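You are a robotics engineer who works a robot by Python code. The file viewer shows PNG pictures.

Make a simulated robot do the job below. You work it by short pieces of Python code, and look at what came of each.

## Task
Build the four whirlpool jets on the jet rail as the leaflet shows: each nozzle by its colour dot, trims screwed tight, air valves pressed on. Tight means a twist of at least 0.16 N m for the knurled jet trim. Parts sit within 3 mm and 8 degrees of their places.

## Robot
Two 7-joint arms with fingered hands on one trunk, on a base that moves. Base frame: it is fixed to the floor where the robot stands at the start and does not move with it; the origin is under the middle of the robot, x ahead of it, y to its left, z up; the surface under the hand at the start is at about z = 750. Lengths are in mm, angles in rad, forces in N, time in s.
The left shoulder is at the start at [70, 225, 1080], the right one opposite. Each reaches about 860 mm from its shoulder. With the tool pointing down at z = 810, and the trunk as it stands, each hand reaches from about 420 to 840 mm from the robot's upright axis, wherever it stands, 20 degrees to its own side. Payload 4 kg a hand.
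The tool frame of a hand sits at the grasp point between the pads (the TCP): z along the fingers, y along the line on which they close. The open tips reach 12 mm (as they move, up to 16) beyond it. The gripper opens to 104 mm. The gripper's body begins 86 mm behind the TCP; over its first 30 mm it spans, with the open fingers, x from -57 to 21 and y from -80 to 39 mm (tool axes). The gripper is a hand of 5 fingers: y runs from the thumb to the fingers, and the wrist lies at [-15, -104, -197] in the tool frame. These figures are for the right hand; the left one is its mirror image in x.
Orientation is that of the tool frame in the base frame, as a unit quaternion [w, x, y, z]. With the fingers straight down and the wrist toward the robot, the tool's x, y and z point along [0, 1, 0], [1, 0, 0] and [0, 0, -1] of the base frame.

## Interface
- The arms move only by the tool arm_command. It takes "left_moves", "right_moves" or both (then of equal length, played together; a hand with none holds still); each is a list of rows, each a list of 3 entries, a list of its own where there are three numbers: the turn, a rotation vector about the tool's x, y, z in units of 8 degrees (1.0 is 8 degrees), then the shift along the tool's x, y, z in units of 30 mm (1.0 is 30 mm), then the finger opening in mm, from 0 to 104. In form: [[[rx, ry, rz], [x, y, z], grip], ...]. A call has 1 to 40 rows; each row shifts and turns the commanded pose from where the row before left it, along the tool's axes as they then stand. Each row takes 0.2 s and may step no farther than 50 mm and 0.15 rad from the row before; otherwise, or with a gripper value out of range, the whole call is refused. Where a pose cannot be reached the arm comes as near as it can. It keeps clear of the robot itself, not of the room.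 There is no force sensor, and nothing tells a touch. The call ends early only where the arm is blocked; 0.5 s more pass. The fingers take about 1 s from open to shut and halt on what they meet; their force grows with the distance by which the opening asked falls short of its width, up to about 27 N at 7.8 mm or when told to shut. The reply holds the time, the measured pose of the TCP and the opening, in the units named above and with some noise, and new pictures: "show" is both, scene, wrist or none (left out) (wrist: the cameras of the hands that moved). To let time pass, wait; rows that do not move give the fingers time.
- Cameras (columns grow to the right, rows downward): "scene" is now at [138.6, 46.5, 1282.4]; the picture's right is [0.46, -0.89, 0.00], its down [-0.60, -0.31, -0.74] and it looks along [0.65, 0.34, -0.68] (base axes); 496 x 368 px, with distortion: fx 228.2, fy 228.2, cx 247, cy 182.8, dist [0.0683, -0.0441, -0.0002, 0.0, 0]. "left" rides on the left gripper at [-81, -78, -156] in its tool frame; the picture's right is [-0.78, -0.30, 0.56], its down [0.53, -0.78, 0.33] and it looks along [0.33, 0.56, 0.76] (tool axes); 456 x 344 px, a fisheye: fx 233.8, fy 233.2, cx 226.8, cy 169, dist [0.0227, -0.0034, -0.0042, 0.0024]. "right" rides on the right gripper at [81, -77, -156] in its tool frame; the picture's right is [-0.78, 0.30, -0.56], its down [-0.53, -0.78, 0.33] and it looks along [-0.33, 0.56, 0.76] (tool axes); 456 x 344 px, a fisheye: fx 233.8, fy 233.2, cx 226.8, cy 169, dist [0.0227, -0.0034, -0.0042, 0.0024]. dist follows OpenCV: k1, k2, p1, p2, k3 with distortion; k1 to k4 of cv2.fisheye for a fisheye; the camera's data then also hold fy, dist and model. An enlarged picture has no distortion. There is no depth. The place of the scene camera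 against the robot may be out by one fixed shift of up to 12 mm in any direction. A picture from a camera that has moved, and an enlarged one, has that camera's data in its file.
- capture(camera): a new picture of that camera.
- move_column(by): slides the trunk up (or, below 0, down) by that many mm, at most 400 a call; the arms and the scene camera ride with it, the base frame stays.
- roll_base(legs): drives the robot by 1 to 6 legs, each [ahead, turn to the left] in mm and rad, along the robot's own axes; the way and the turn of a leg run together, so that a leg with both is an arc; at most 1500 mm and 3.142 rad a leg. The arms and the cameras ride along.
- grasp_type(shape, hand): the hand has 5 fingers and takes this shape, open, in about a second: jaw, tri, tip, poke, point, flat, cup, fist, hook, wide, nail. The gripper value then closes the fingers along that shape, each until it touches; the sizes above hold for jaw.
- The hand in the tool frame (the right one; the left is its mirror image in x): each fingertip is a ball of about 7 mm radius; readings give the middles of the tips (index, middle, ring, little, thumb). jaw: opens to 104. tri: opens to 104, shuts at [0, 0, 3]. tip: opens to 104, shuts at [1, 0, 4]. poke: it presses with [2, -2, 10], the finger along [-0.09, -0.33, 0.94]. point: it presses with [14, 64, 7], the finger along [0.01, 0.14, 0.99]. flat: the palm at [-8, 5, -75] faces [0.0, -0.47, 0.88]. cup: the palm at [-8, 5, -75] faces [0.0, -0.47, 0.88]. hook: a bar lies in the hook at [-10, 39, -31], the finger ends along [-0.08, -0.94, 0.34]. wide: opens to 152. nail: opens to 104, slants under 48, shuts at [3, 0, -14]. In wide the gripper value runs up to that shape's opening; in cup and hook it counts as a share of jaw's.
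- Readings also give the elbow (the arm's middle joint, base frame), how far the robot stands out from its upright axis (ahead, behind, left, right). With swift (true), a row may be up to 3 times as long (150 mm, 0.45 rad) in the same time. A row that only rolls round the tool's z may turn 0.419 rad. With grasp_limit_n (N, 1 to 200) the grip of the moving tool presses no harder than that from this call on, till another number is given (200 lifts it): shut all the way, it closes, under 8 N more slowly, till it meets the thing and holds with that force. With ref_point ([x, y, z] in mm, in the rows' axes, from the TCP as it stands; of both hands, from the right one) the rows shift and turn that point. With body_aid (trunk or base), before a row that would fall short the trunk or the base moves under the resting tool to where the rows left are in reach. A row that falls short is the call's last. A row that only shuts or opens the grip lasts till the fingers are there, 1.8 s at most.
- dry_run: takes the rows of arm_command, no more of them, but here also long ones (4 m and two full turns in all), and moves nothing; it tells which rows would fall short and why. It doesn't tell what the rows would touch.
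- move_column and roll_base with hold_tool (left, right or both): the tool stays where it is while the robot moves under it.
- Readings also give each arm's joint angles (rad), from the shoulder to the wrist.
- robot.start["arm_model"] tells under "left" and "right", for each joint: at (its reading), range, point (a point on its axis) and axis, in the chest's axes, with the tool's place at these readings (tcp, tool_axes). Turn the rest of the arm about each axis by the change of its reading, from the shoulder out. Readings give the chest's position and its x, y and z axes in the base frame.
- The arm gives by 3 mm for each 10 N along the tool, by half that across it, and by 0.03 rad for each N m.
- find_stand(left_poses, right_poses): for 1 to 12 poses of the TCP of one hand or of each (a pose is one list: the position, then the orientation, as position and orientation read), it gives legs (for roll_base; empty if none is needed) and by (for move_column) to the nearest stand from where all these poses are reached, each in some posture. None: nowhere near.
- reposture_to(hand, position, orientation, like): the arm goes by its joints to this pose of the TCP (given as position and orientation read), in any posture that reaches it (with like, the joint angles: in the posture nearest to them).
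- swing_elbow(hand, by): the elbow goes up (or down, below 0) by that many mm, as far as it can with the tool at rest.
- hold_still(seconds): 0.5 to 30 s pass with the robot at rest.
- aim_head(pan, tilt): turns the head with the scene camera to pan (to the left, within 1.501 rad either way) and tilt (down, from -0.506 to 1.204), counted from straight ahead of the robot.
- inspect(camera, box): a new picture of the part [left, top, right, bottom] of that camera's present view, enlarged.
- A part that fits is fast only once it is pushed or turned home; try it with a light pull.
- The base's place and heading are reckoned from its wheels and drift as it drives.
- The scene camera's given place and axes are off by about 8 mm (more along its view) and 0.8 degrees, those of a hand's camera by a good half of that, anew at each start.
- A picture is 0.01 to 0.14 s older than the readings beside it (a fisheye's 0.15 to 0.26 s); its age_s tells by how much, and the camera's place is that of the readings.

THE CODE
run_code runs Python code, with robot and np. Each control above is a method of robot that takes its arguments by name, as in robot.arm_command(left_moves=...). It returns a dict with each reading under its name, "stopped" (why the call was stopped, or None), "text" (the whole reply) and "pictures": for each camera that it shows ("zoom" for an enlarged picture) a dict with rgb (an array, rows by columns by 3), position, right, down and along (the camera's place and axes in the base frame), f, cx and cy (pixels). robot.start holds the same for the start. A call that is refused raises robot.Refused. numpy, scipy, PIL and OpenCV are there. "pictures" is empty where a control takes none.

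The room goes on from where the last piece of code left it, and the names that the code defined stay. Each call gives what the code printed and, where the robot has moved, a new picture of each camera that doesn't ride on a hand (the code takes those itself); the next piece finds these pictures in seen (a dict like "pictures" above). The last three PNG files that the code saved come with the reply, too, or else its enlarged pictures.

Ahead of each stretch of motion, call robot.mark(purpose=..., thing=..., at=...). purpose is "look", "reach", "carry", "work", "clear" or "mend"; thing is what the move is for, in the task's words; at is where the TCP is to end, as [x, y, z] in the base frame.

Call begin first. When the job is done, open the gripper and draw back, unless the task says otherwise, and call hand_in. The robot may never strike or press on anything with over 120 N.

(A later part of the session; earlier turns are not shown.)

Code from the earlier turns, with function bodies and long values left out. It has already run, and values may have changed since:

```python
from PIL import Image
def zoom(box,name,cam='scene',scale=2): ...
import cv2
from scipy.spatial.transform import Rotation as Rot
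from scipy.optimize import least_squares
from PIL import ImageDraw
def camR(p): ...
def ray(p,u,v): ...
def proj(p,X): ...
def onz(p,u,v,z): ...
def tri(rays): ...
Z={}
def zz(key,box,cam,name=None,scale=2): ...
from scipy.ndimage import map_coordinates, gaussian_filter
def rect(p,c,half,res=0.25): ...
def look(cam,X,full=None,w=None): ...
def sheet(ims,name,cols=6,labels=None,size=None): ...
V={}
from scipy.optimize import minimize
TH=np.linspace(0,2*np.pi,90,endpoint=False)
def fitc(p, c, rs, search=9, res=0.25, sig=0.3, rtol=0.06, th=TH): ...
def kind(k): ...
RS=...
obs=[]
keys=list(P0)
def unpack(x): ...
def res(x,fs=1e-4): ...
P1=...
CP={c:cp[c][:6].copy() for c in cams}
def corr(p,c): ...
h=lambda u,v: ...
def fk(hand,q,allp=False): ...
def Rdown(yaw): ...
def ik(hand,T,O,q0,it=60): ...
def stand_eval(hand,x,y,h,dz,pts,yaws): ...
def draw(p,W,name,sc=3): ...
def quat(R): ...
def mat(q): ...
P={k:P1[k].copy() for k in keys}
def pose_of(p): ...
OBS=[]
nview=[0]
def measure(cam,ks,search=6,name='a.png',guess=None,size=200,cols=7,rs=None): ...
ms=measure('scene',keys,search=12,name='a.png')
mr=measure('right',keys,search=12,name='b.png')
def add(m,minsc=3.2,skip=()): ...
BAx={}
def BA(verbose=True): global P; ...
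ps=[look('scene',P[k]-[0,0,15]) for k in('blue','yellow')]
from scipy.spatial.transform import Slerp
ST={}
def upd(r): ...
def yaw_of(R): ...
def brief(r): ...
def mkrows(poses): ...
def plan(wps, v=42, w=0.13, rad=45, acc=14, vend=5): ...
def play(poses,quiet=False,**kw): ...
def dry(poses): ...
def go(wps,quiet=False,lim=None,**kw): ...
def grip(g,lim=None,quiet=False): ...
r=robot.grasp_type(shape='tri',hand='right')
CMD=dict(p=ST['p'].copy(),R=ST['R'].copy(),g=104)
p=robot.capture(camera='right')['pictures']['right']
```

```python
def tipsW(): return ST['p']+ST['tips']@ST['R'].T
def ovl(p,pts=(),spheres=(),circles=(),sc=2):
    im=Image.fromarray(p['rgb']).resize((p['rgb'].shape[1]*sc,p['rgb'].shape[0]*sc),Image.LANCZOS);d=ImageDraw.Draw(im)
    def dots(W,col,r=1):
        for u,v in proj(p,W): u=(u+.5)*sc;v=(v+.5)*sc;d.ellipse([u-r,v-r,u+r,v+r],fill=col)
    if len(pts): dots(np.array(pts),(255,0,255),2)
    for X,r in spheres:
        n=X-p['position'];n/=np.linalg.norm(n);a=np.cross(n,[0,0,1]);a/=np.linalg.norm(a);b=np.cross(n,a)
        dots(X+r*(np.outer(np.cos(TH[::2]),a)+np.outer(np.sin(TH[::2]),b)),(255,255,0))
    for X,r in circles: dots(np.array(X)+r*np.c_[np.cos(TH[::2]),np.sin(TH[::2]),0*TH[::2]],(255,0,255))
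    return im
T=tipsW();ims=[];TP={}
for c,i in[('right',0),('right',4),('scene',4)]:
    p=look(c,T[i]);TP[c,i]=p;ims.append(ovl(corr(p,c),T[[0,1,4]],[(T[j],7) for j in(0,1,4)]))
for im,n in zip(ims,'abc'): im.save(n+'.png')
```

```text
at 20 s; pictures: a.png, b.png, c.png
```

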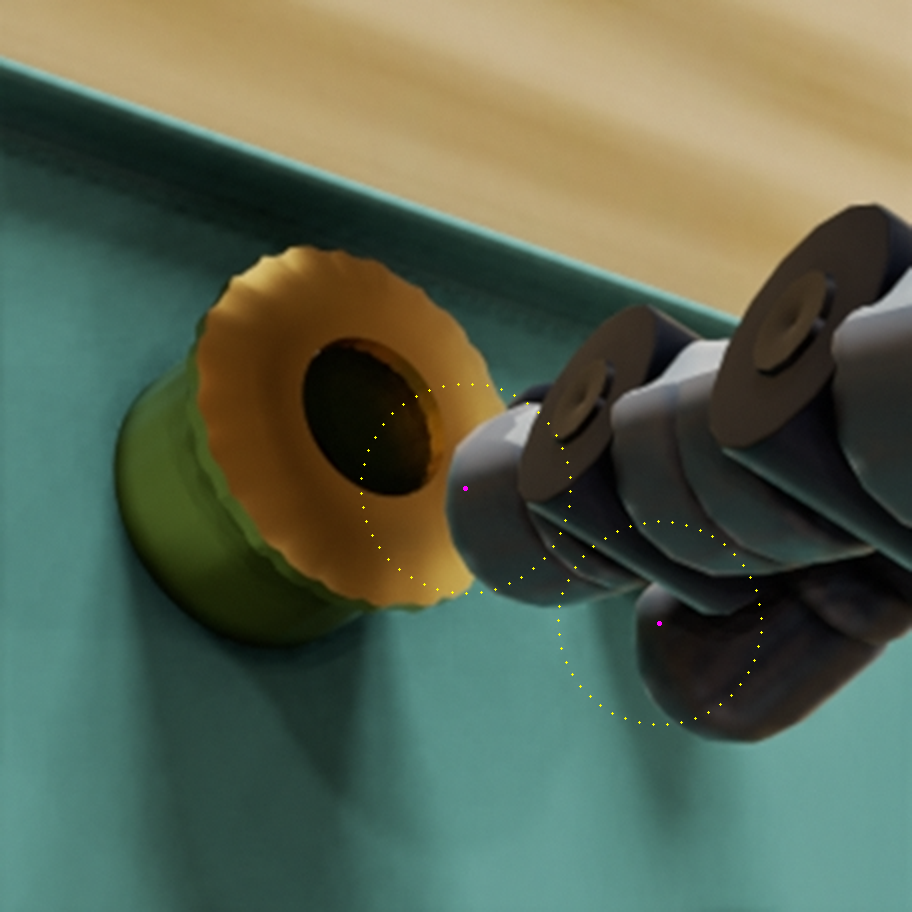

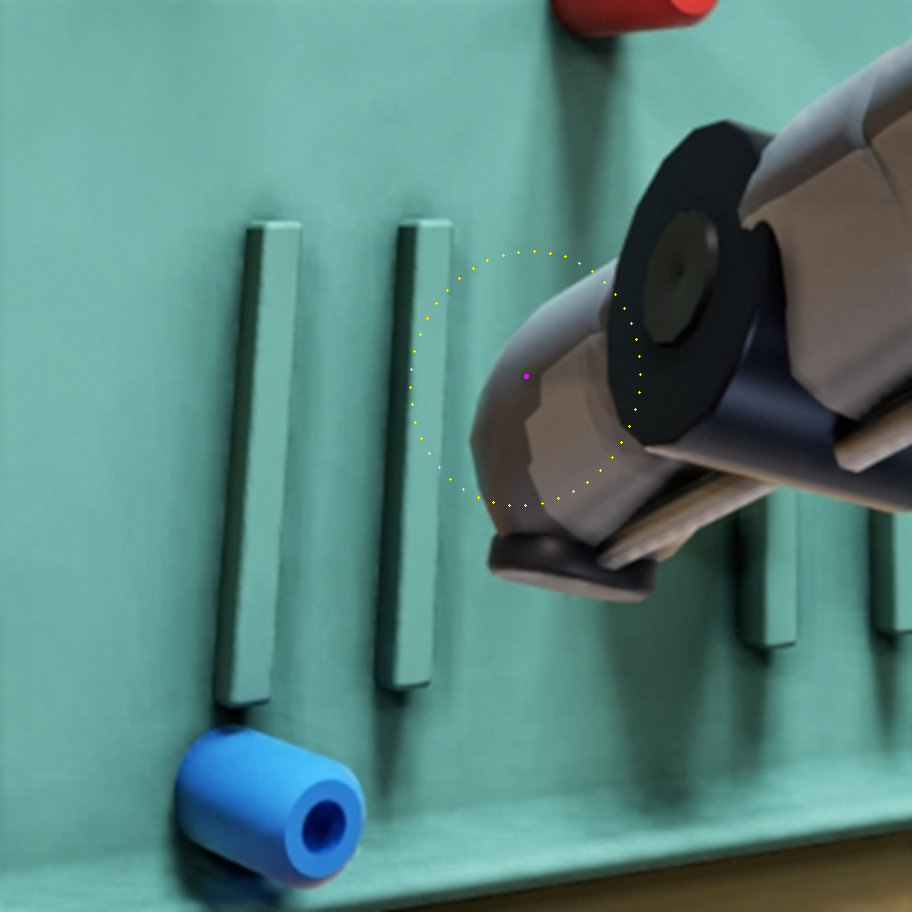

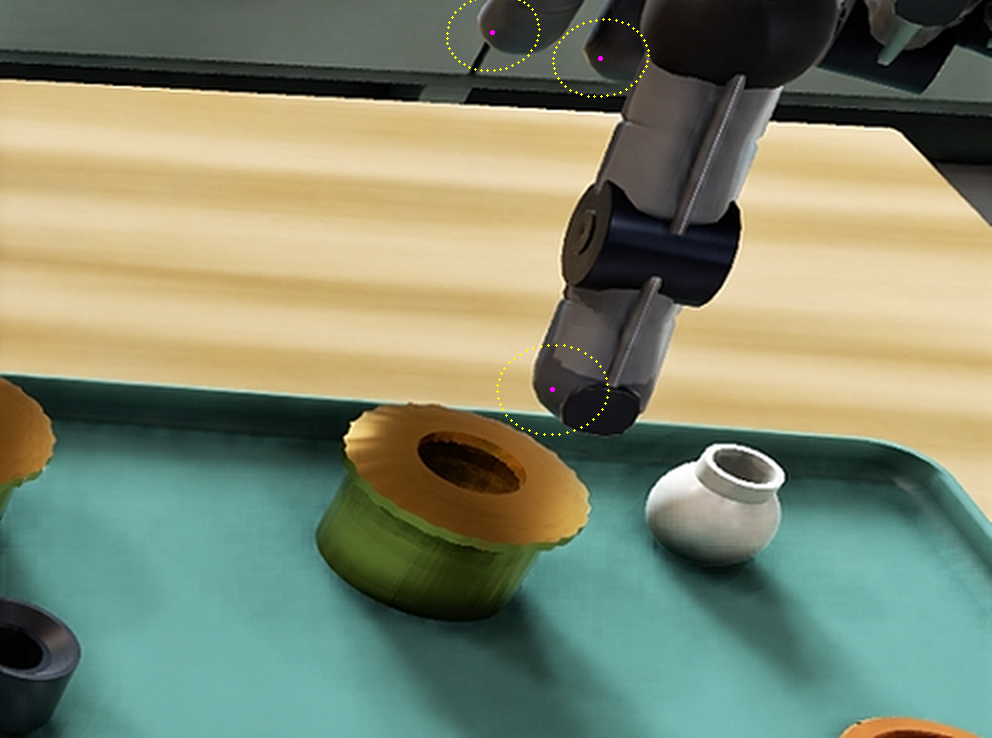

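```python
def BA(verbose=True):
    cs=['scene0','scene','left','right'];vs=list(dict.fromkeys(o['view'] for o in OBS));ks=list(dict.fromkeys(o['k'] for o in OBS if 'X' not in o));kd=sorted({kind(k) for k in ks})
    ci=np.array([cs.index(o['cam']) for o in OBS]);vi=np.array([vs.index(o['view']) for o in OBS]);ki=np.array([0 if 'X' in o else ks.index(o['k']) for o in OBS]);zi=np.array([kd.index(kind(k)) for k in ks])
    O_=np.array([o['o'] for o in OBS]);R_=np.array([o['R'] for o in OBS]);D_=np.array([o['d'] for o in OBS]);W_=np.array([o['w'] for o in OBS]);E0=np.array([o['ep']==0 for o in OBS])
    FX=np.array(['X' in o for o in OBS]);XF=np.array([o['X'] for o in OBS if 'X' in o]).reshape(-1,3)
    n1=24;n2=n1+3;n3=n2+6*len(vs);n4=n3+len(kd)
    def un(x): return x[:n1].reshape(4,6),x[n1:n2],x[n2:n3].reshape(-1,6),np.c_[x[n4:].reshape(-1,2),x[n3:n4][zi]]
    sg=np.array([[8,8,10,.01,.01,.01],[8,8,10,.01,.01,.01],[2.5,2.5,4,.005,.005,.005],[2.5,2.5,4,.005,.005,.005]])
    def f(x,raw=False):
        c,e,v,X=un(x);Xo=X[ki].copy()
        Xe=Rot.from_euler('z',e[2]).apply(Xo-[600,300,0])+[600+e[0],300+e[1],0];Xo[E0]=Xe[E0];Xo[FX]=XF
        a=c[ci]+v[vi];q=np.einsum('nij,ni->nj',R_,Xo-O_)-a[:,:3];q=Rot.from_rotvec(-a[:,3:]).apply(q)
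        n=np.linalg.norm(q,axis=1)[:,None];r=(q/n-D_)*n
        if raw: return r
        return np.r_[(r/(0.08+n*1e-4)*W_[:,None]).ravel(),(c/sg).ravel(),(v/[.25,.25,.25,.0008,.0008,.0008]).ravel(),(c[0]-c[1])/[4,4,4,.002,.002,.002]]
    x0=np.r_[CP['scene0'],CP['scene'],CP['left'],CP['right'],BAx['e'],np.zeros(6*len(vs)),[np.mean([P[k][2] for k in ks if kind(k)==q]) for q in kd],np.ravel([P[k][:2] for k in ks])]
    s=least_squares(f,x0,loss='soft_l1',f_scale=1.5,x_scale='jac');c,e,v,X=un(s.x);BAx['e']=e
    for i,cn in enumerate(cs): CP[cn]=c[i].copy()
    for k,x in zip(ks,X): P[k]=x
    cov=np.linalg.pinv(s.jac.T@s.jac);sd=np.sqrt(np.diag(cov))
    if verbose:
        r=np.linalg.norm(f(s.x,True),axis=1);print('cost',s.cost,'rms',np.sqrt((r**2).mean()),'epoch',e)
        for i,cn in enumerate(cs): print(cn,c[i][:3],np.degrees(c[i][3:]),'sd',sd[6*i:6*i+3])
        print({q:round(float(z),2) for q,z in zip(kd,s.x[n3:n4])},'sd z',sd[n3].round(2),'sd xy',sd[n4:n4+2],'pitch',np.linalg.norm(P['red']-P['blue'])/3)
        for j,vn in list(enumerate(vs))[-5:]: print('view',vn,v[j][:3],v[j][3:]*1000,(vi==j).sum())
        print('bad',[(OBS[i]['view'],OBS[i]['k'],round(float(r[i]),2)) for i in np.where(r>0.4)[0]])
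OBS[:]=[o for o in OBS if not(o['ep']==0 and o['w']<1)]
def addtip(cam,p,uv,X,view,name,w=0.15):
    OBS.append(dict(view=view,cam=cam,ep=1,o=pose_of(p)[0],R=pose_of(p)[1],k=name,d=camR(p).T@ray(p,uv[0]/2-.25,uv[1]/2-.25)[1],w=w,X=X))
addtip('right',TP['right',0],(550,503),T[0],2,'idx');addtip('right',TP['right',0],(742,640),T[1],2,'mid');addtip('right',TP['right',4],(592,435),T[4],2,'thumb')
addtip('scene',TP['scene',4],(594,383),T[4],1,'thumb');addtip('scene',TP['scene',4],(523,16),T[0],1,'idx');addtip('scene',TP['scene',4],(632,45),T[1],1,'mid',0.1)
BA()
go([(P['valve1']+[-10,8,85],-25,50)])
mr=measure('right',keys,search=6,name='a.png')
for k in mr: print(k,mr[k]['dC'][:2],round(mr[k]['sc'],1))
```

```text
cost 34.37183128527551 rms 0.14394745766448808 epoch [ 3.518  1.906 -0.004]
scene0 [ 3.842  7.053 18.633] [ 0.673 -0.511 -0.439] sd [1.335 0.842 1.491]
scene [ 5.388  6.868 18.709] [ 0.664 -0.505 -0.433] sd [1.751 1.015 1.917]
left [2.57  0.804 1.722] [-0.108  0.026  0.139] sd [1.489 1.188 1.199]
right [-6.522 -3.748 -4.307] [-0.351  0.363  0.117] sd [0.497 0.603 1.06 ]
{'ball': 785.23, 'body': 826.12, 'dot': 767.02, 'gas': 760.49, 'noz': 791.2, 'seat': 777.42, 'stub': 800.77, 'trim': 792.45, 'valve': 784.31} sd z 1.43 sd xy [1.306 0.884] pitch 95.28627312246033
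view 0scene [-0.002  0.007  0.007] [ 0.086 -0.066 -0.061] 30
view 0left [0.021 0.008 0.006] [-0.047  0.011  0.059] 26
view 0right [ 0.004 -0.016 -0.008] [0.184 0.061 0.242] 20
view 1 [0.011 0.005 0.008] [ 0.033 -0.032 -0.026] 34
view 2 [-0.037 -0.011 -0.006] [-0.313  0.063 -0.189] 22
bad [(2, 'idx', 0.54), (1, 'thumb', 0.83), (1, 'idx', 0.57), (1, 'mid', 0.43)]
t=21.8 stop=None p=[698.7  64.7 868.2] err=[ 0.3 -0.6 -1.1] rerr=[ 0.12 -0.19  0.09] yaw=-24.9 w=48.0 elb=[329.9, -1.9, 935.9] q=[-0.799, 0.871, 1.325, 1.782, 0.684, -1.552, 0.745] chestz=1080.1
nyellow [ 1.806 -0.87 ] 7.0
gas1 [ 2.725 -0.008] 6.5
trim2 [ 1.484 -0.867] 5.6
trim3 [ 0.532 -0.353] 3.4
ball2 [-0.04   0.013] 6.5
seat2 [ 1.764 -0.584] 4.3
ball3 [ 1.773 -0.131] 5.4
gas3 [1.361 0.457] 7.6
gas4 [0.317 0.813] 5.8
valve1 [0.754 0.65 ] 7.3
nred [1.968 0.942] 5.1
trim4 [-2.817  2.631] 1.2
valve2 [1.589 3.055] 7.0
at 22 s; pictures: scene, a.png
```

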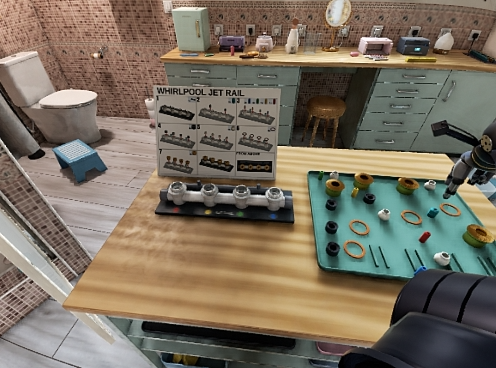

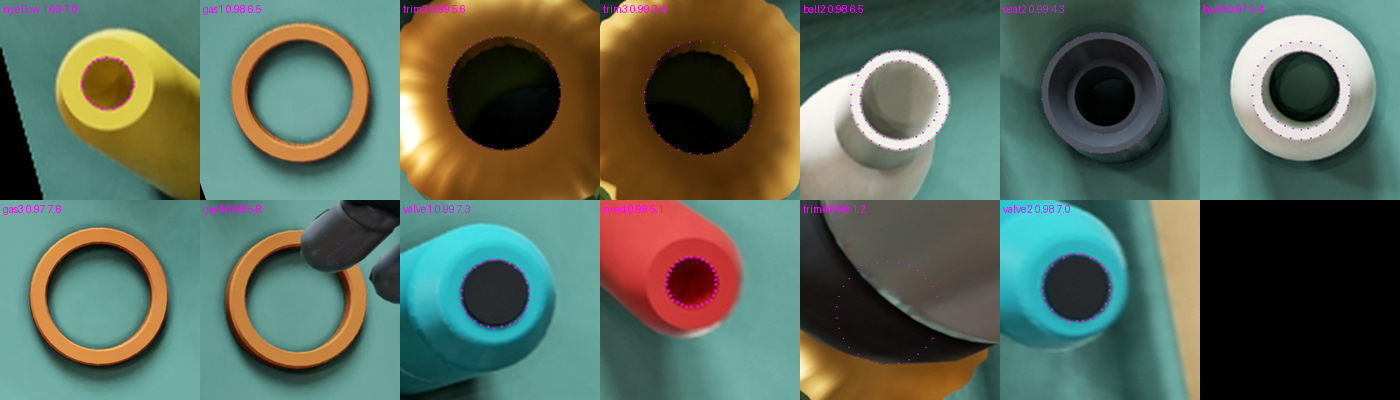

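```python
add(mr,skip=('gas4',));BA()
print(P['valve1'],ST['tips'])
T=tipsW();ims=[]
for c,i in[('right',0),('right',4),('scene',4)]:
    p=look(c,T[i]);TP[c,i]=p;ims.append(ovl(corr(p,c),T[[0,1,4]],[(T[j],7) for j in(0,1,4)]))
for im,n in zip(ims,'abc'): im.save(n+'.png')
```

```text
cost 48.016464424040166 rms 0.18607755587039676 epoch [ 4.22   3.162 -0.003]
scene0 [ 3.994  7.817 16.285] [ 0.685 -0.573 -0.489] sd [0.975 0.709 1.005]
scene [ 3.758  7.889 15.654] [ 0.669 -0.546 -0.459] sd [1.094 0.8   1.238]
left [1.457 2.601 0.738] [-0.153 -0.012  0.082] sd [0.958 0.829 1.085]
right [-6.02  -3.956 -4.951] [-0.301  0.335  0.043] sd [0.439 0.461 0.979]
{'ball': 782.82, 'body': 823.96, 'dot': 764.41, 'gas': 757.85, 'noz': 788.78, 'seat': 774.9, 'stub': 798.43, 'trim': 790.08, 'valve': 781.87} sd z 0.89 sd xy [0.916 0.761] pitch 96.0301844725629
view 0left [0.014 0.021 0.003] [-0.065 -0.005  0.036] 26
view 0right [ 0.064 -0.047 -0.075] [0.406 0.058 0.665] 20
view 1 [0.003 0.007 0.004] [0.016 0.022 0.036] 34
view 2 [-0.317  0.046  0.217] [-0.774 -0.161  0.703] 22
view 3 [ 0.16  -0.026 -0.138] [ 0.157  0.224 -5.186] 11
bad [(2, 'idx', 0.73), (2, 'mid', 0.6), (1, 'thumb', 1.55), (1, 'mid', 0.6)]
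[709.782  55.75  781.87 ] [[  8.6  30.    4.3]
 [ -9.7  30.6   3.2]
 [-24.8  -6.9 -55.8]
 [-36.7  -7.8 -62.3]
 [  0.2 -31.5   2.8]]
at 22 s; pictures: a.png, b.png, c.png
```

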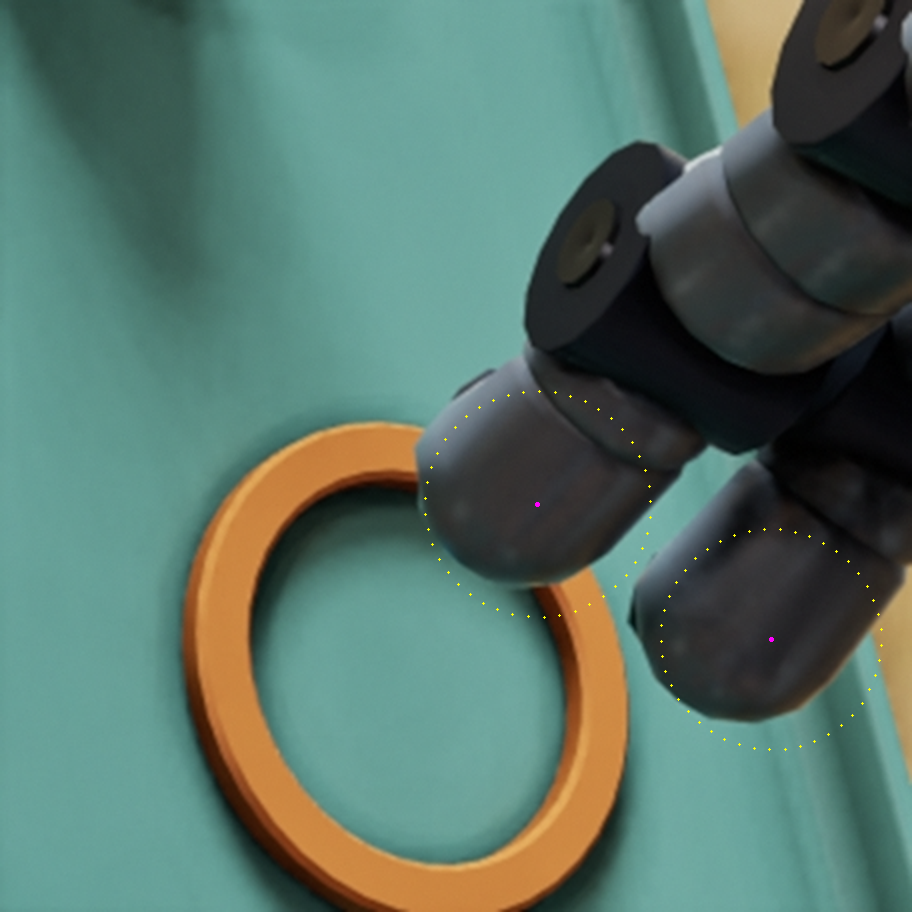

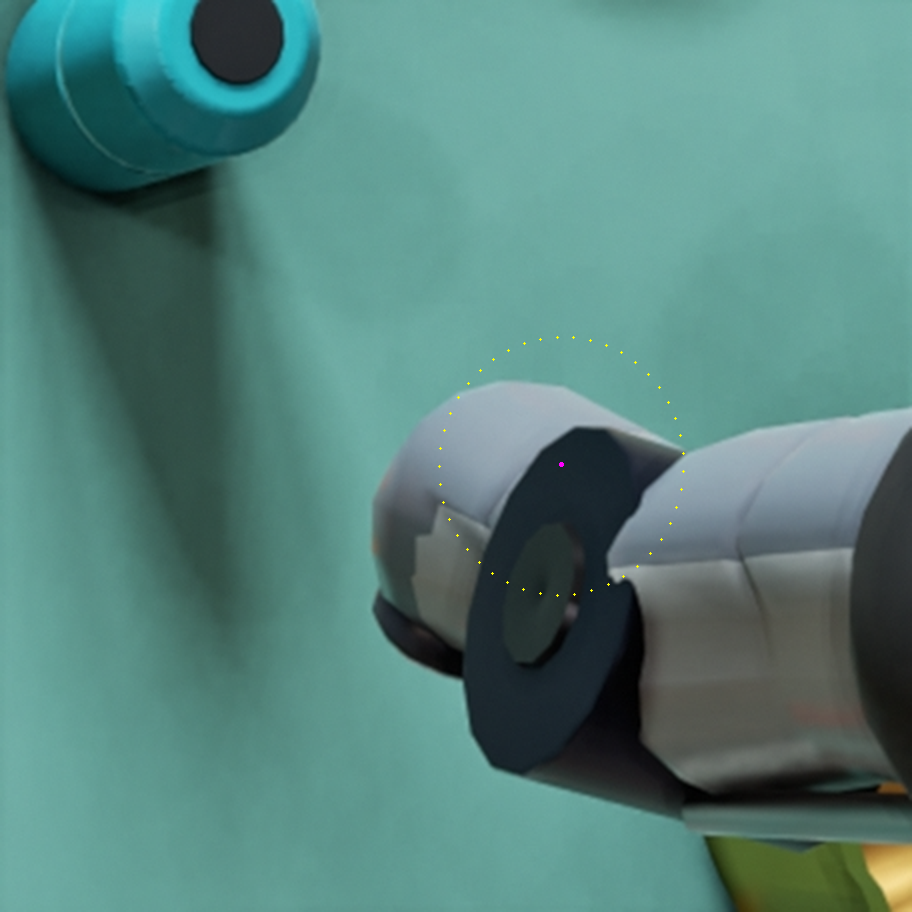

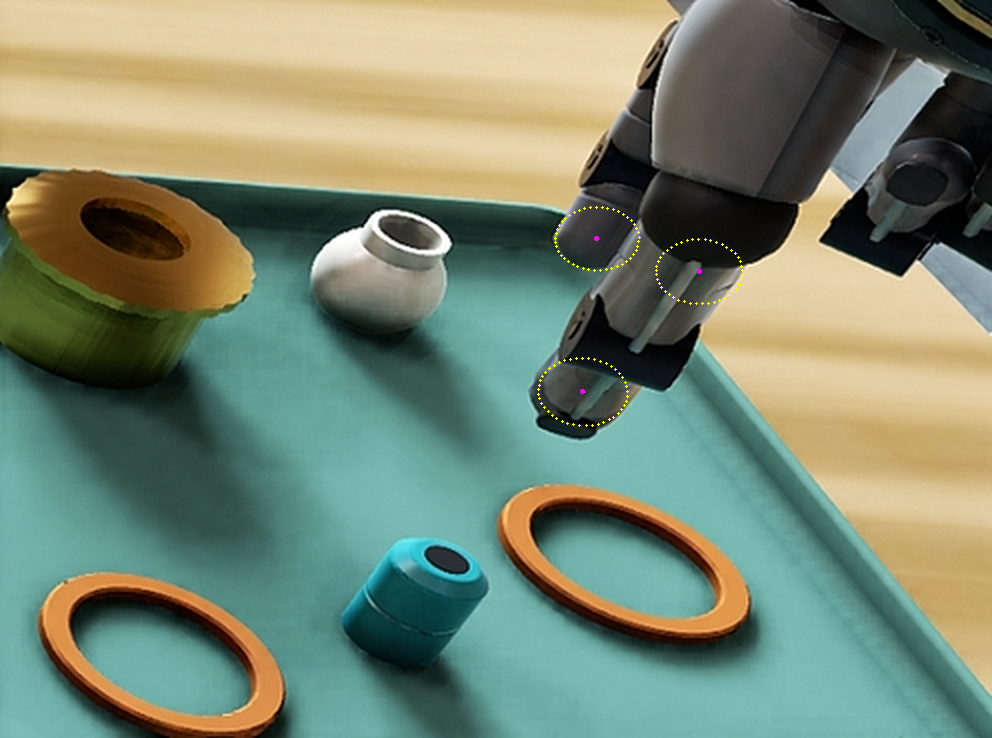

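```python
old=mr
r=robot.capture(camera='right');print({k:v for k,v in r.items() if k!='pictures'})
mr=measure('right',list(old),search=4,name=None)
for k in mr: print(k,mr[k]['dC'][:2],(mr[k]['d']-old[k]['d'])*1000,mr[k]['o']-old[k]['o'],Rot.from_matrix(old[k]['R'].T@mr[k]['R']).as_rotvec()*1000)
```

```text
{'stopped': None, 'text': 'taken', 'taken': ''}
nyellow [0.952 0.33 ] [-0.044  0.14  -0.066] [0. 0. 0.] [0. 0. 0.]
gas1 [1.134 0.879] [0.055 0.064 0.017] [0. 0. 0.] [0. 0. 0.]
trim2 [1.003 0.141] [0.036 0.223 0.092] [0. 0. 0.] [0. 0. 0.]
trim3 [-0.8    0.517] [-2.193  3.165 -0.136] [0. 0. 0.] [0. 0. 0.]
ball2 [ 0.087 -0.107] [-0.035 -0.047 -0.012] [0. 0. 0.] [0. 0. 0.]
seat2 [0.888 0.323] [ 0.038 -0.013  0.038] [0. 0. 0.] [0. 0. 0.]
ball3 [0.715 0.596] [-0.264 -0.272 -0.079] [0. 0. 0.] [0. 0. 0.]
gas3 [0.407 0.649] [ 0.04   0.09  -0.014] [0. 0. 0.] [0. 0. 0.]
gas4 [-0.097  0.443] [ 0.004 -0.067  0.007] [0. 0. 0.] [0. 0. 0.]
valve1 [0.082 0.543] [-0.039 -0.021 -0.001] [0. 0. 0.] [0. 0. 0.]
nred [0.52  0.981] [ 0.018  0.03  -0.016] [0. 0. 0.] [0. 0. 0.]
trim4 [-3.614  1.647] [ 0.524 -0.765  0.268] [0. 0. 0.] [0. 0. 0.]
valve2 [0.031 1.913] [ 0.187  0.111 -0.132] [0. 0. 0.] [0. 0. 0.]
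at 22 s; pictures: 225_zoom.png, 226_zoom.png, 227_zoom.png
```

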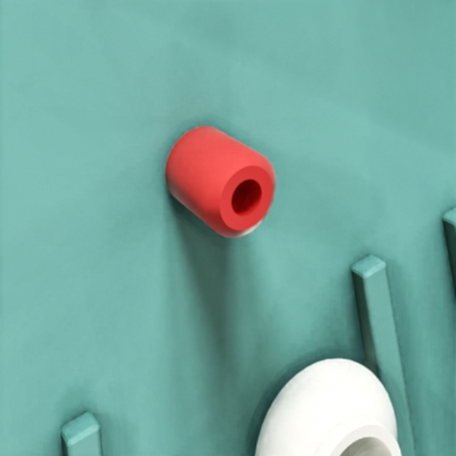

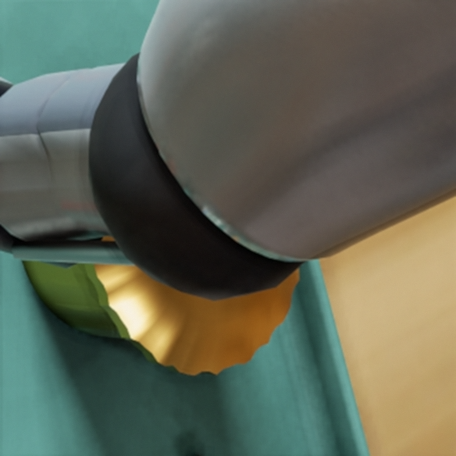

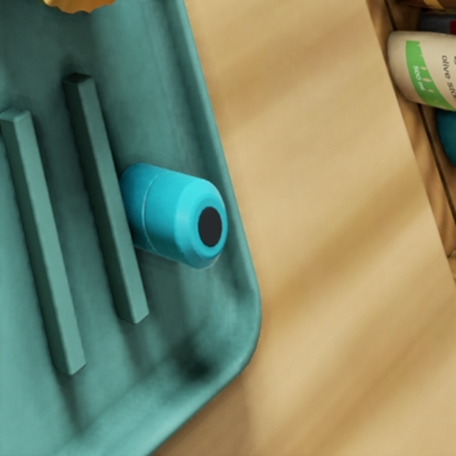

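```python
import inspect as _i
VS=np.array([.4,.4,.4,.003,.003,.003])
def BA(verbose=True):
    cs=['scene0','scene','left','right'];vs=list(dict.fromkeys(o['view'] for o in OBS));ks=list(dict.fromkeys(o['k'] for o in OBS if 'X' not in o));kd=sorted({kind(k) for k in ks})
    ci=np.array([cs.index(o['cam']) for o in OBS]);vi=np.array([vs.index(o['view']) for o in OBS]);ki=np.array([0 if 'X' in o else ks.index(o['k']) for o in OBS]);zi=np.array([kd.index(kind(k)) for k in ks])
    O_=np.array([o['o'] for o in OBS]);R_=np.array([o['R'] for o in OBS]);D_=np.array([o['d'] for o in OBS]);W_=np.array([o['w'] for o in OBS]);E0=np.array([o['ep']==0 for o in OBS])
    FX=np.array(['X' in o for o in OBS]);XF=np.array([o['X'] for o in OBS if 'X' in o]).reshape(-1,3);RH=np.array([o['cam']=='right' for o in OBS])
    n1=24;n2=n1+3;n3=n2+6*len(vs);n4=n3+len(kd)
    def un(x): return x[:n1].reshape(4,6),x[n1:n2],x[n2:n3].reshape(-1,6),np.c_[x[n4:].reshape(-1,2),x[n3:n4][zi]]
    sg=np.array([[8,8,10,.01,.01,.01],[8,8,10,.01,.01,.01],[3,3,4,.005,.005,.005],[3,3,4,.005,.005,.005]])
    def f(x,raw=False):
        c,e,v,X=un(x);Xo=X[ki].copy()
        Xe=Rot.from_euler('z',e[2]).apply(Xo-[600,300,0])+[600+e[0],300+e[1],0];Xo[E0]=Xe[E0];Xo[FX]=XF
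        a=c[ci]+v[vi]*~(FX&RH)[:,None];q=np.einsum('nij,ni->nj',R_,Xo-O_)-a[:,:3];q=Rot.from_rotvec(-a[:,3:]).apply(q)
        n=np.linalg.norm(q,axis=1)[:,None];r=(q/n-D_)*n
        if raw: return r
        return np.r_[(r/(0.08+n*1e-4)*W_[:,None]).ravel(),(c/sg).ravel(),(v/VS).ravel(),(c[0]-c[1])/[4,4,4,.002,.002,.002]]
    x0=np.r_[CP['scene0'],CP['scene'],CP['left'],CP['right'],BAx['e'],np.zeros(6*len(vs)),[np.mean([P[k][2] for k in ks if kind(k)==q]) for q in kd],np.ravel([P[k][:2] for k in ks])]
    s=least_squares(f,x0,loss='soft_l1',f_scale=2,x_scale='jac');c,e,v,X=un(s.x);BAx['e']=e
    for i,cn in enumerate(cs): CP[cn]=c[i].copy()
    for k,x in zip(ks,X): P[k]=x
    cov=np.linalg.pinv(s.jac.T@s.jac);sd=np.sqrt(np.diag(cov))
    if verbose:
        r=np.linalg.norm(f(s.x,True),axis=1);print('cost',s.cost,'rms',np.sqrt((r**2).mean()),'epoch',e)
        for i,cn in enumerate(cs): print(cn,c[i][:3],np.degrees(c[i][3:]),'sd',sd[6*i:6*i+3])
        print({q:round(float(z),2) for q,z in zip(kd,s.x[n3:n4])},'sd z',sd[n3].round(2),'sd xy',sd[n4:n4+2],'pitch',np.linalg.norm(P['red']-P['blue'])/3)
        for j,vn in list(enumerate(vs))[-6:]: print('view',vn,v[j][:3],v[j][3:]*1000,(vi==j).sum())
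        print('bad',[(OBS[i]['view'],OBS[i]['k'],round(float(r[i]),2)) for i in np.where(r>0.4)[0]])
OBS[:]=[o for o in OBS if not(o['view']==3 and o['k']=='trim3')]
for o in OBS:
    if 'X' in o: o['w']=0.08
addtip('right',TP['right',0],(530,474),T[0],3,'idx',.06);addtip('right',TP['right',0],(743,612),T[1],3,'mid',.06);addtip('right',TP['right',4],(503,510),T[4],3,'thumb',.06)
BA()
o=mr['valve1'];print(ST['R'].T@(o['o']-ST['p']),ST['R'].T@o['R'])
m=measure('right',['valve1'],search=4,name=None)['valve1'];print(m['C'],P['valve1'])
go([([m['C'][0],m['C'][1],820],None,38),([m['C'][0],m['C'][1],790],None,36)],v=25)
mr=measure('right',keys,search=4,name='a.png')
for k in mr: print(k,mr[k]['dC'][:2],round(mr[k]['sc'],1))
T=tipsW();p=look('right',ST['p']+[0,0,-10],w=50);ovl(corr(p,'right'),T[[0,1,4]],[(T[j],7) for j in(0,1,4)]).save('b.png')
p=look('scene',ST['p']);ovl(corr(p,'scene'),T[[0,1,4]],[(T[j],7) for j in(0,1,4)]).save('c.png');print(ST['tips'])
```

```text
cost 41.074255908829514 rms 0.4570881132807041 epoch [ 4.618  3.203 -0.003]
scene0 [ 4.178  7.638 16.324] [ 0.631 -0.484 -0.406] sd [1.354 0.96  1.44 ]
scene [ 4.019  7.692 15.655] [ 0.626 -0.48  -0.401] sd [1.505 1.106 1.776]
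left [1.319 1.975 0.915] [-0.091  0.01   0.101] sd [1.319 1.154 1.51 ]
right [-5.502 -3.923 -4.64 ] [-0.342  0.298  0.014] sd [0.608 0.676 1.396]
{'ball': 782.91, 'body': 824.06, 'dot': 764.5, 'gas': 757.95, 'noz': 788.88, 'seat': 774.98, 'stub': 798.53, 'trim': 790.18, 'valve': 781.99} sd z 1.27 sd xy [1.282 1.101] pitch 96.03354682942626
view 0scene [0.012 0.017 0.027] [ 1.047 -0.884 -0.782] 30
view 0left [0.023 0.033 0.009] [-0.568  0.061  0.626] 26
view 0right [ 0.078 -0.059 -0.098] [0.575 0.865 2.16 ] 20
view 1 [0.008 0.018 0.013] [ 0.705 -0.523 -0.421] 34
view 2 [-0.288 -0.057  0.167] [-0.944  0.678  1.701] 22
view 3 [ 0.203 -0.063 -0.163] [ 0.141  1.281 -4.362] 13
bad [(2, 'idx', 1.38), (2, 'mid', 1.25), (2, 'thumb', 0.64), (1, 'thumb', 1.81), (1, 'mid', 0.62), (3, 'idx', 1.67), (3, 'mid', 2.08), (3, 'thumb', 3.81)]
[  81.052  -78.405 -155.397] [[-0.777 -0.534 -0.334]
 [ 0.296 -0.777  0.555]
 [-0.556  0.332  0.762]]
[709.661  55.885 781.989] [709.65   55.051 781.989]
t=23.9 stop=None p=[710.8  55.3 789.6] err=[ 1.1 -0.6 -0.4] rerr=[ 0.12 -0.19  0.09] yaw=-24.9 w=35.5 elb=[320.7, 6.6, 915.0] q=[-0.744, 0.805, 1.148, 1.679, 0.606, -1.353, 0.752] chestz=1080.1
trim2 [-0.305  0.544] 5.4
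trim3 [-0.123  0.461] 3.7
ball2 [-0.176  0.643] 6.9
seat2 [-0.377  0.384] 4.3
ball3 [-0.469  0.218] 5.0
gas3 [-0.371  0.076] 7.5
gas4 [-0.101  0.048] 3.3
valve1 [-0.181 -0.008] 7.0
trim4 [ 0.217 -0.26 ] 3.7
valve2 [-0.458 -1.022] 6.7
[[  9.2  24.7   4. ]
 [ -8.3  25.2   3.8]
 [-24.8  -6.9 -55.8]
 [-36.7  -7.8 -62.3]
 [  0.5 -26.3   3.5]]
at 24 s; pictures: scene, a.png, b.png, c.png
```

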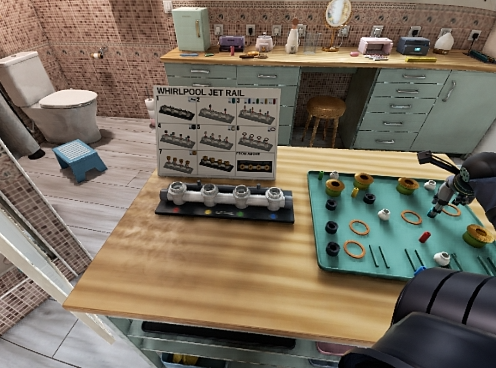

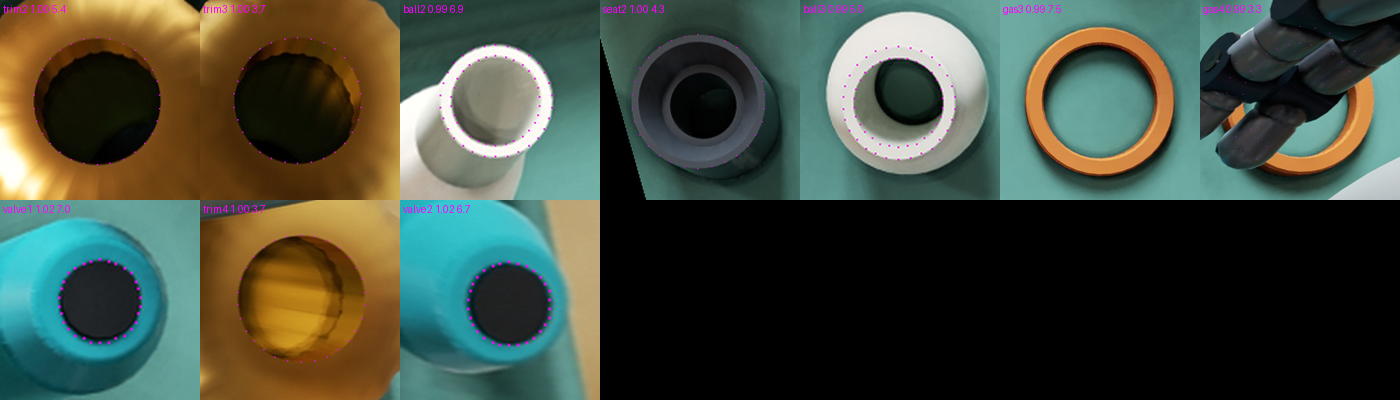

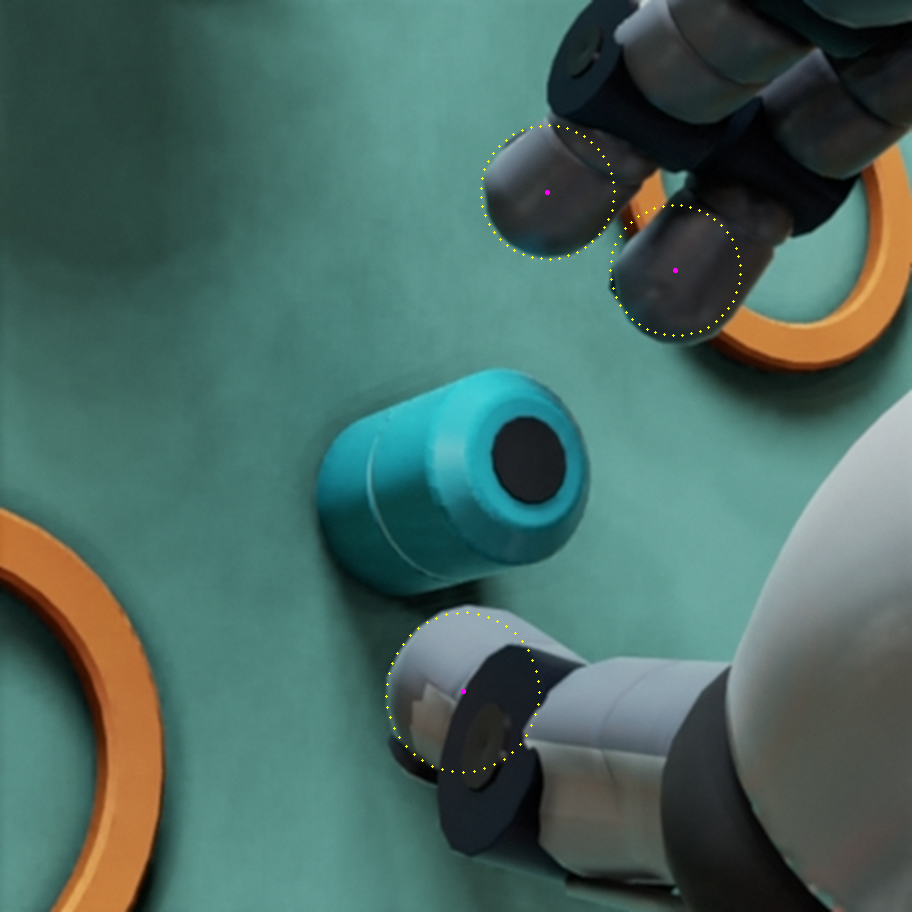

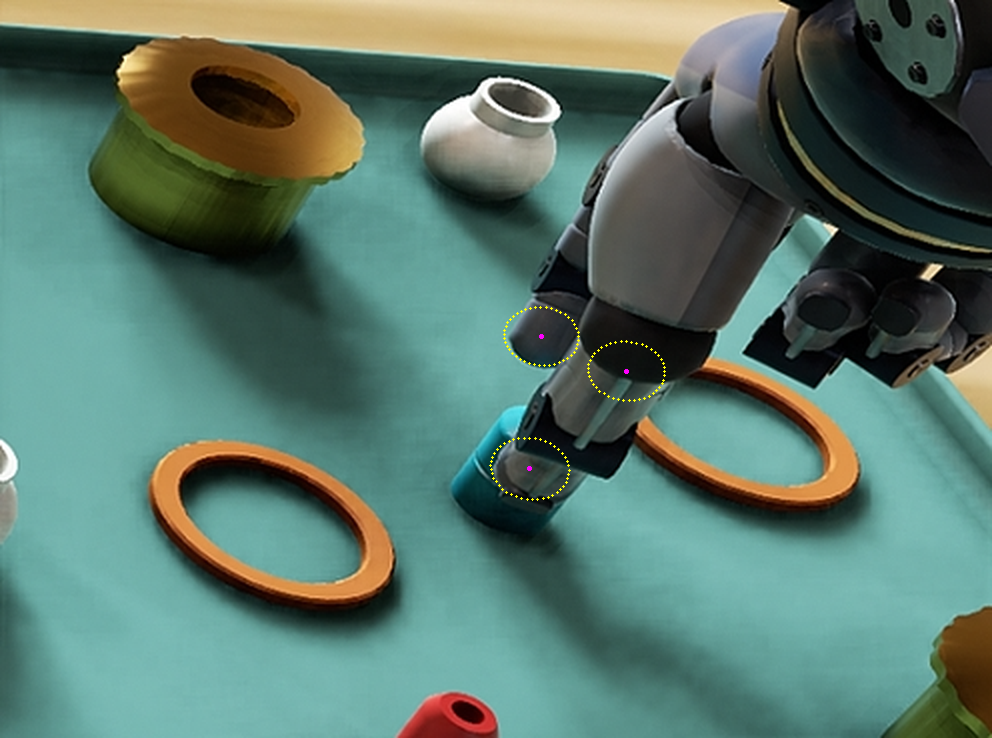

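```python
OBS[:]=[o for o in OBS if not(o['view']==3 and 'X' in o)]
add(mr,skip=('gas4',));vw=mr['valve1']['view']
p=look('right',ST['p']+[0,0,-10],w=50)
for uv,i,n in[((548,191),0,'idx'),((676,278),1,'mid'),((466,684),4,'thumb')]: addtip('right',p,uv,T[i],vw,n,.1)
BA()
m=measure('right',['valve1'],search=4,name=None)['valve1'];C=m['C'];print(C)
p=corr(look('right',C-[0,0,14]),'right');ovl(p,circles=[(C-[0,0,28],10),(C-[0,0,4],10),(C,7)]).save('a.png')
def servo_cmd(target):
    # command that brings the measured TCP to target, given the present tracking error
    return np.array(target)-(ST['p']-CMD['p'])
tgt=np.r_[C[:2],C[2]-9]-ST['R']@[0.4,0.5,0]
go([(servo_cmd(tgt),None,30)],v=12)
grip(0,lim=20);print(ST['tips'])
m=measure('right',['valve1'],search=4,name=None)['valve1'];print(m['C'],m['s'],ST['R'].T@(m['C']-ST['p']))
T=tipsW();p=look('right',ST['p'],w=40);ovl(corr(p,'right'),T[[0,1,4]],[(T[j],7) for j in(0,1,4)],circles=[(m['C']-[0,0,28],10),(m['C']-[0,0,4],10)]).save('b.png')
```

```text
cost 39.9548254790419 rms 0.21617896946490164 epoch [ 4.248  3.074 -0.004]
scene0 [ 3.861  7.469 16.166] [ 0.625 -0.518 -0.447] sd [1.275 0.91  1.318]
scene [ 4.236  7.709 15.466] [ 0.621 -0.518 -0.447] sd [1.341 1.034 1.628]
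left [1.328 2.311 0.506] [-0.107  0.008  0.072] sd [1.23  1.039 1.44 ]
right [-5.878 -3.795 -5.247] [-0.281  0.307  0.006] sd [0.495 0.56  1.321]
{'ball': 783.56, 'body': 824.62, 'dot': 765.13, 'gas': 758.64, 'noz': 789.53, 'seat': 775.61, 'stub': 799.11, 'trim': 790.75, 'valve': 782.75} sd z 1.13 sd xy [1.117 0.991] pitch 95.91908026102011
view 0left [0.023 0.038 0.005] [-0.668  0.051  0.448] 26
view 0right [ 0.078 -0.056 -0.08 ] [-0.121  0.664  1.654] 20
view 1 [0.014 0.02  0.013] [ 0.72  -0.742 -0.648] 34
view 2 [-0.211 -0.073  0.204] [-1.236  0.414  0.733] 22
view 3 [ 0.271 -0.133 -0.36 ] [-0.271  0.931 -5.289] 10
view 6 [-0.083  0.142  0.152] [0.809 1.319 1.763] 12
bad [(2, 'idx', 1.17), (2, 'mid', 1.07), (2, 'thumb', 0.43), (1, 'thumb', 1.48), (6, 'mid', 0.84), (6, 'thumb', 0.53)]
[709.288  55.967 782.751]
t=24.9 stop=None p=[707.4  55.5 774.5] err=[-0.1 -0.9  0.4] rerr=[ 0.12 -0.19  0.09] yaw=-24.9 w=31.4 elb=[313.6, 7.9, 911.8] q=[-0.733, 0.782, 1.115, 1.674, 0.585, -1.321, 0.759] chestz=1080.1
t=26.2 stop=None p=[707.6  55.4 774.4] err=[ 0.1 -1.   0.3] rerr=[ 0.12 -0.19  0.09] yaw=-24.9 w=14.1 elb=[313.6, 7.9, 911.8] q=[-0.733, 0.782, 1.117, 1.674, 0.585, -1.321, 0.759] chestz=1080.1
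[[  9.3  12.5   4. ]
 [ -9.   13.2   3.3]
 [-25.6  -6.3 -56.7]
 [-36.1  -8.2 -63.8]
 [  0.1 -14.3   1.6]]
[707.153  57.089 782.751] 0.9970329610866271 [ 1.372 -1.099 -8.349]
at 26 s; pictures: scene, a.png, b.png
```

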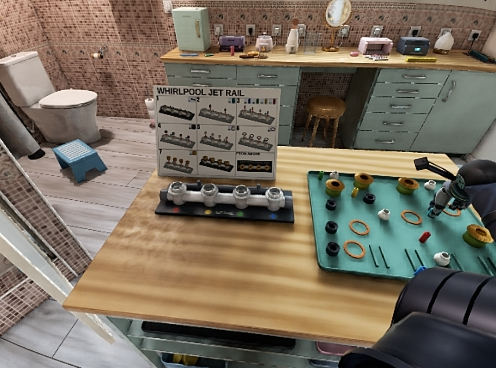

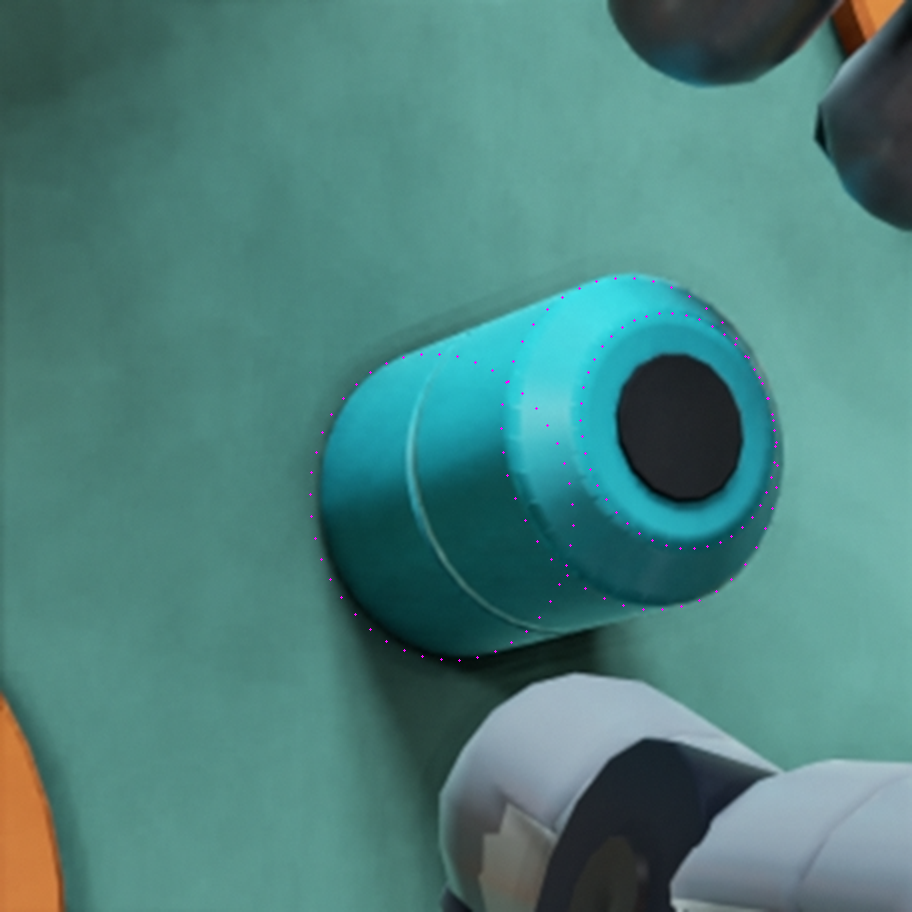

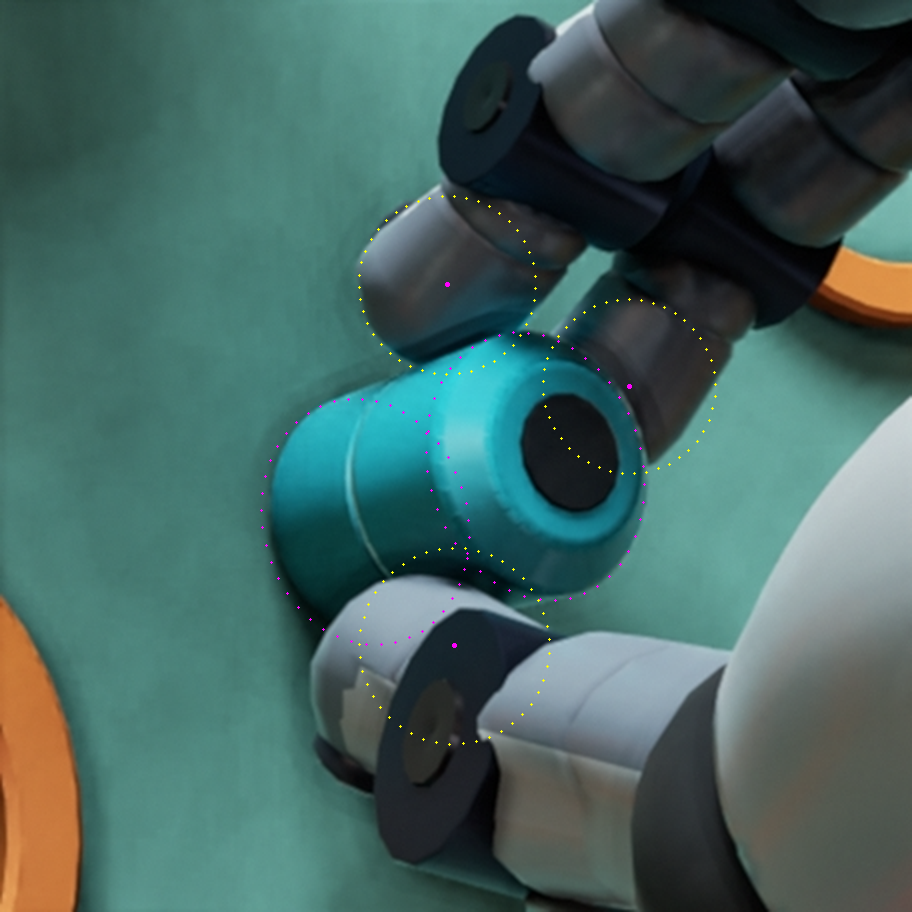

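```python
def projf(p,X):
    c=(X-p['position'])@p['_R'];return np.c_[c[:,0]/c[:,2]*p['f']+p['cx'],c[:,1]/c[:,2]*p['f']+p['cy']]
def edges(model,top,ax,cam):
    # returns points and tangents. model: ('c',r,h,mode) circle; ('l',r,h0,h1) outline of a cylinder; ('s',r,h) outline of a sphere
    v=cam-top;e1=v-ax*(v@ax);dh=np.linalg.norm(e1);e1/=dh;e2=np.cross(ax,e1);Ps=[];Ts=[]
    for m in model:
        r=m[1]
        if m[0]=='c':
            a0=np.arccos(min(r/dh,.99));n=m[4] if len(m)>4 else 40
            t={'all':np.linspace(0,2*np.pi,n,endpoint=False),'near':np.linspace(-a0,a0,n)*.95,'far':np.pi+np.linspace(-1,1,n)*(np.pi-a0)*.95}[m[3]]
            Ps.append(top+ax*m[2]+r*(np.outer(np.cos(t),e1)+np.outer(np.sin(t),e2)));Ts.append(np.outer(-np.sin(t),e1)+np.outer(np.cos(t),e2))
        elif m[0]=='l':
            a0=np.arccos(min(r/dh,.99))
            for s in(-1,1):
                h=np.linspace(m[2],m[3],20);Ps.append(top+np.outer(h,ax)+r*(np.cos(a0)*e1+s*np.sin(a0)*e2));Ts.append(np.tile(ax,(20,1)))
        else:
            c=top+ax*m[2];n=cam-c;D=np.linalg.norm(n);n/=D;b=np.cross(n,e2);t=np.linspace(0,2*np.pi,70,endpoint=False)
            Ps.append(c+n*r*r/D+r*np.sqrt(1-(r/D)**2)*(np.outer(np.cos(t),e2)+np.outer(np.sin(t),b)));Ts.append(np.outer(-np.sin(t),e2)+np.outer(np.cos(t),b))
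    return np.vstack(Ps),np.vstack(Ts)
def prep(p,sigs):
    p['_R']=camR(p);lab=cv2.cvtColor(p['rgb'].astype(np.float32)/255,cv2.COLOR_RGB2Lab);p['_g']={}
    for s in sigs: p['_g'][s]=[np.stack([gaussian_filter(lab[...,i],s,order=o) for i in range(3)],-1)*s for o in((0,1),(1,0))]
def escore(p,s,model,top,ax):
    X,Tn=edges(model,top,ax,p['position']);u=projf(p,X);t=projf(p,X+Tn*.1)-u;t/=np.linalg.norm(t,axis=1)[:,None]+1e-9
    co=[u[:,1],u[:,0]];gx,gy=[np.stack([map_coordinates(g[...,i],co,order=1) for i in range(3)],-1) for g in p['_g'][s]]
    n=np.linalg.norm(gx*t[:,1:]-gy*t[:,:1],axis=1);a=np.linalg.norm(gx*t[:,:1]+gy*t[:,1:],axis=1)
    return np.sqrt(np.maximum(n-1.5*a,0)+.1).mean()
def axof(tx,ty): a=np.array([tx,ty,1.]);return a/np.linalg.norm(a)
def fitrev(ps,mf,top,dims=(),free='xyab',tilt=(0,0),spread=1.2,ntry=6,sigs=(3,1.2)):
    # mf(dims)->model; free: x y z (top) a b (tilt) and digits for dims
    ps=ps if isinstance(ps,list) else [ps]
    for p in ps: prep(p,sigs)
    x0=np.r_[top,np.array(tilt)*25,dims];idx=['xyzab0123456789'.index(c) for c in free]
    def f(y,s):
        x=x0.copy();x[idx]=y;return -np.mean([escore(p,s,mf(x[5:]),x[:3],axof(*x[3:5]/25)) for p in ps])
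    rng=np.random.default_rng(0);y0=x0[idx];n=len(idx)
    c=[y0]+[y0+rng.normal(size=n)*spread*rng.uniform(.3,1) for _ in range(150)];c.sort(key=lambda y:f(y,sigs[0]));best=None
    for y in c[:ntry]:
        for s,st in zip(sigs,(.5,.15)):
            o=minimize(f,y,args=(s,),method='Nelder-Mead',options=dict(initial_simplex=np.vstack([y,y+np.eye(n)*st]),xatol=.01,fatol=1e-4,maxfev=120*n));y=o.x
        if best is None or o.fun<best[0]: best=(o.fun,y)
    x=x0.copy();x[idx]=best[1];ax=axof(*x[3:5]/25)
    ims=[ovl(p,pts=()) for p in ps]
    for im,p in zip(ims,ps):
        d=ImageDraw.Draw(im)
        for u,v in projf(p,edges(mf(x[5:]),x[:3],ax,p['position'])[0]): u=(u+.5)*2;v=(v+.5)*2;d.ellipse([u-1.2,v-1.2,u+1.2,v+1.2],fill=(255,0,255))
    return dict(top=x[:3],ax=ax,dims=x[5:],sc=-best[0],ims=ims,tilt=np.degrees(ax[:2]))
MV=lambda d:[('c',4.5,0,'all'),('c',d[0],-d[1],'near'),('c',d[0],-d[2],'near'),('l',d[0],-d[3],-d[1]),('c',d[0],-d[3],'far')]
def cl(cam,X,w=None): return corr(look(cam,X,w=w),cam)
pv=corr(mr['valve1']['p'],'right') if False else mr['valve1']['p']
f=fitrev(pv,MV,mr['valve1']['C'],dims=[10,27,16.3,3.3],free='xy0123',spread=.5);print(f['top'],f['dims'],f['sc']);DV=f['dims'];f['ims'][0].save('a.png')
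p=cl('right',m['C']-[0,0,13]);f=fitrev(p,MV,m['C'],dims=DV);print(f['top'],f['tilt'],f['sc']);f['ims'][0].save('b.png')
```

```text
[709.567  55.02  781.989] [10.048 27.381 15.613  3.548] 2.3335980174258224
[707.242  57.051 782.751] [0.049 0.501] 1.722394525698261
at 26 s; pictures: a.png, b.png
```

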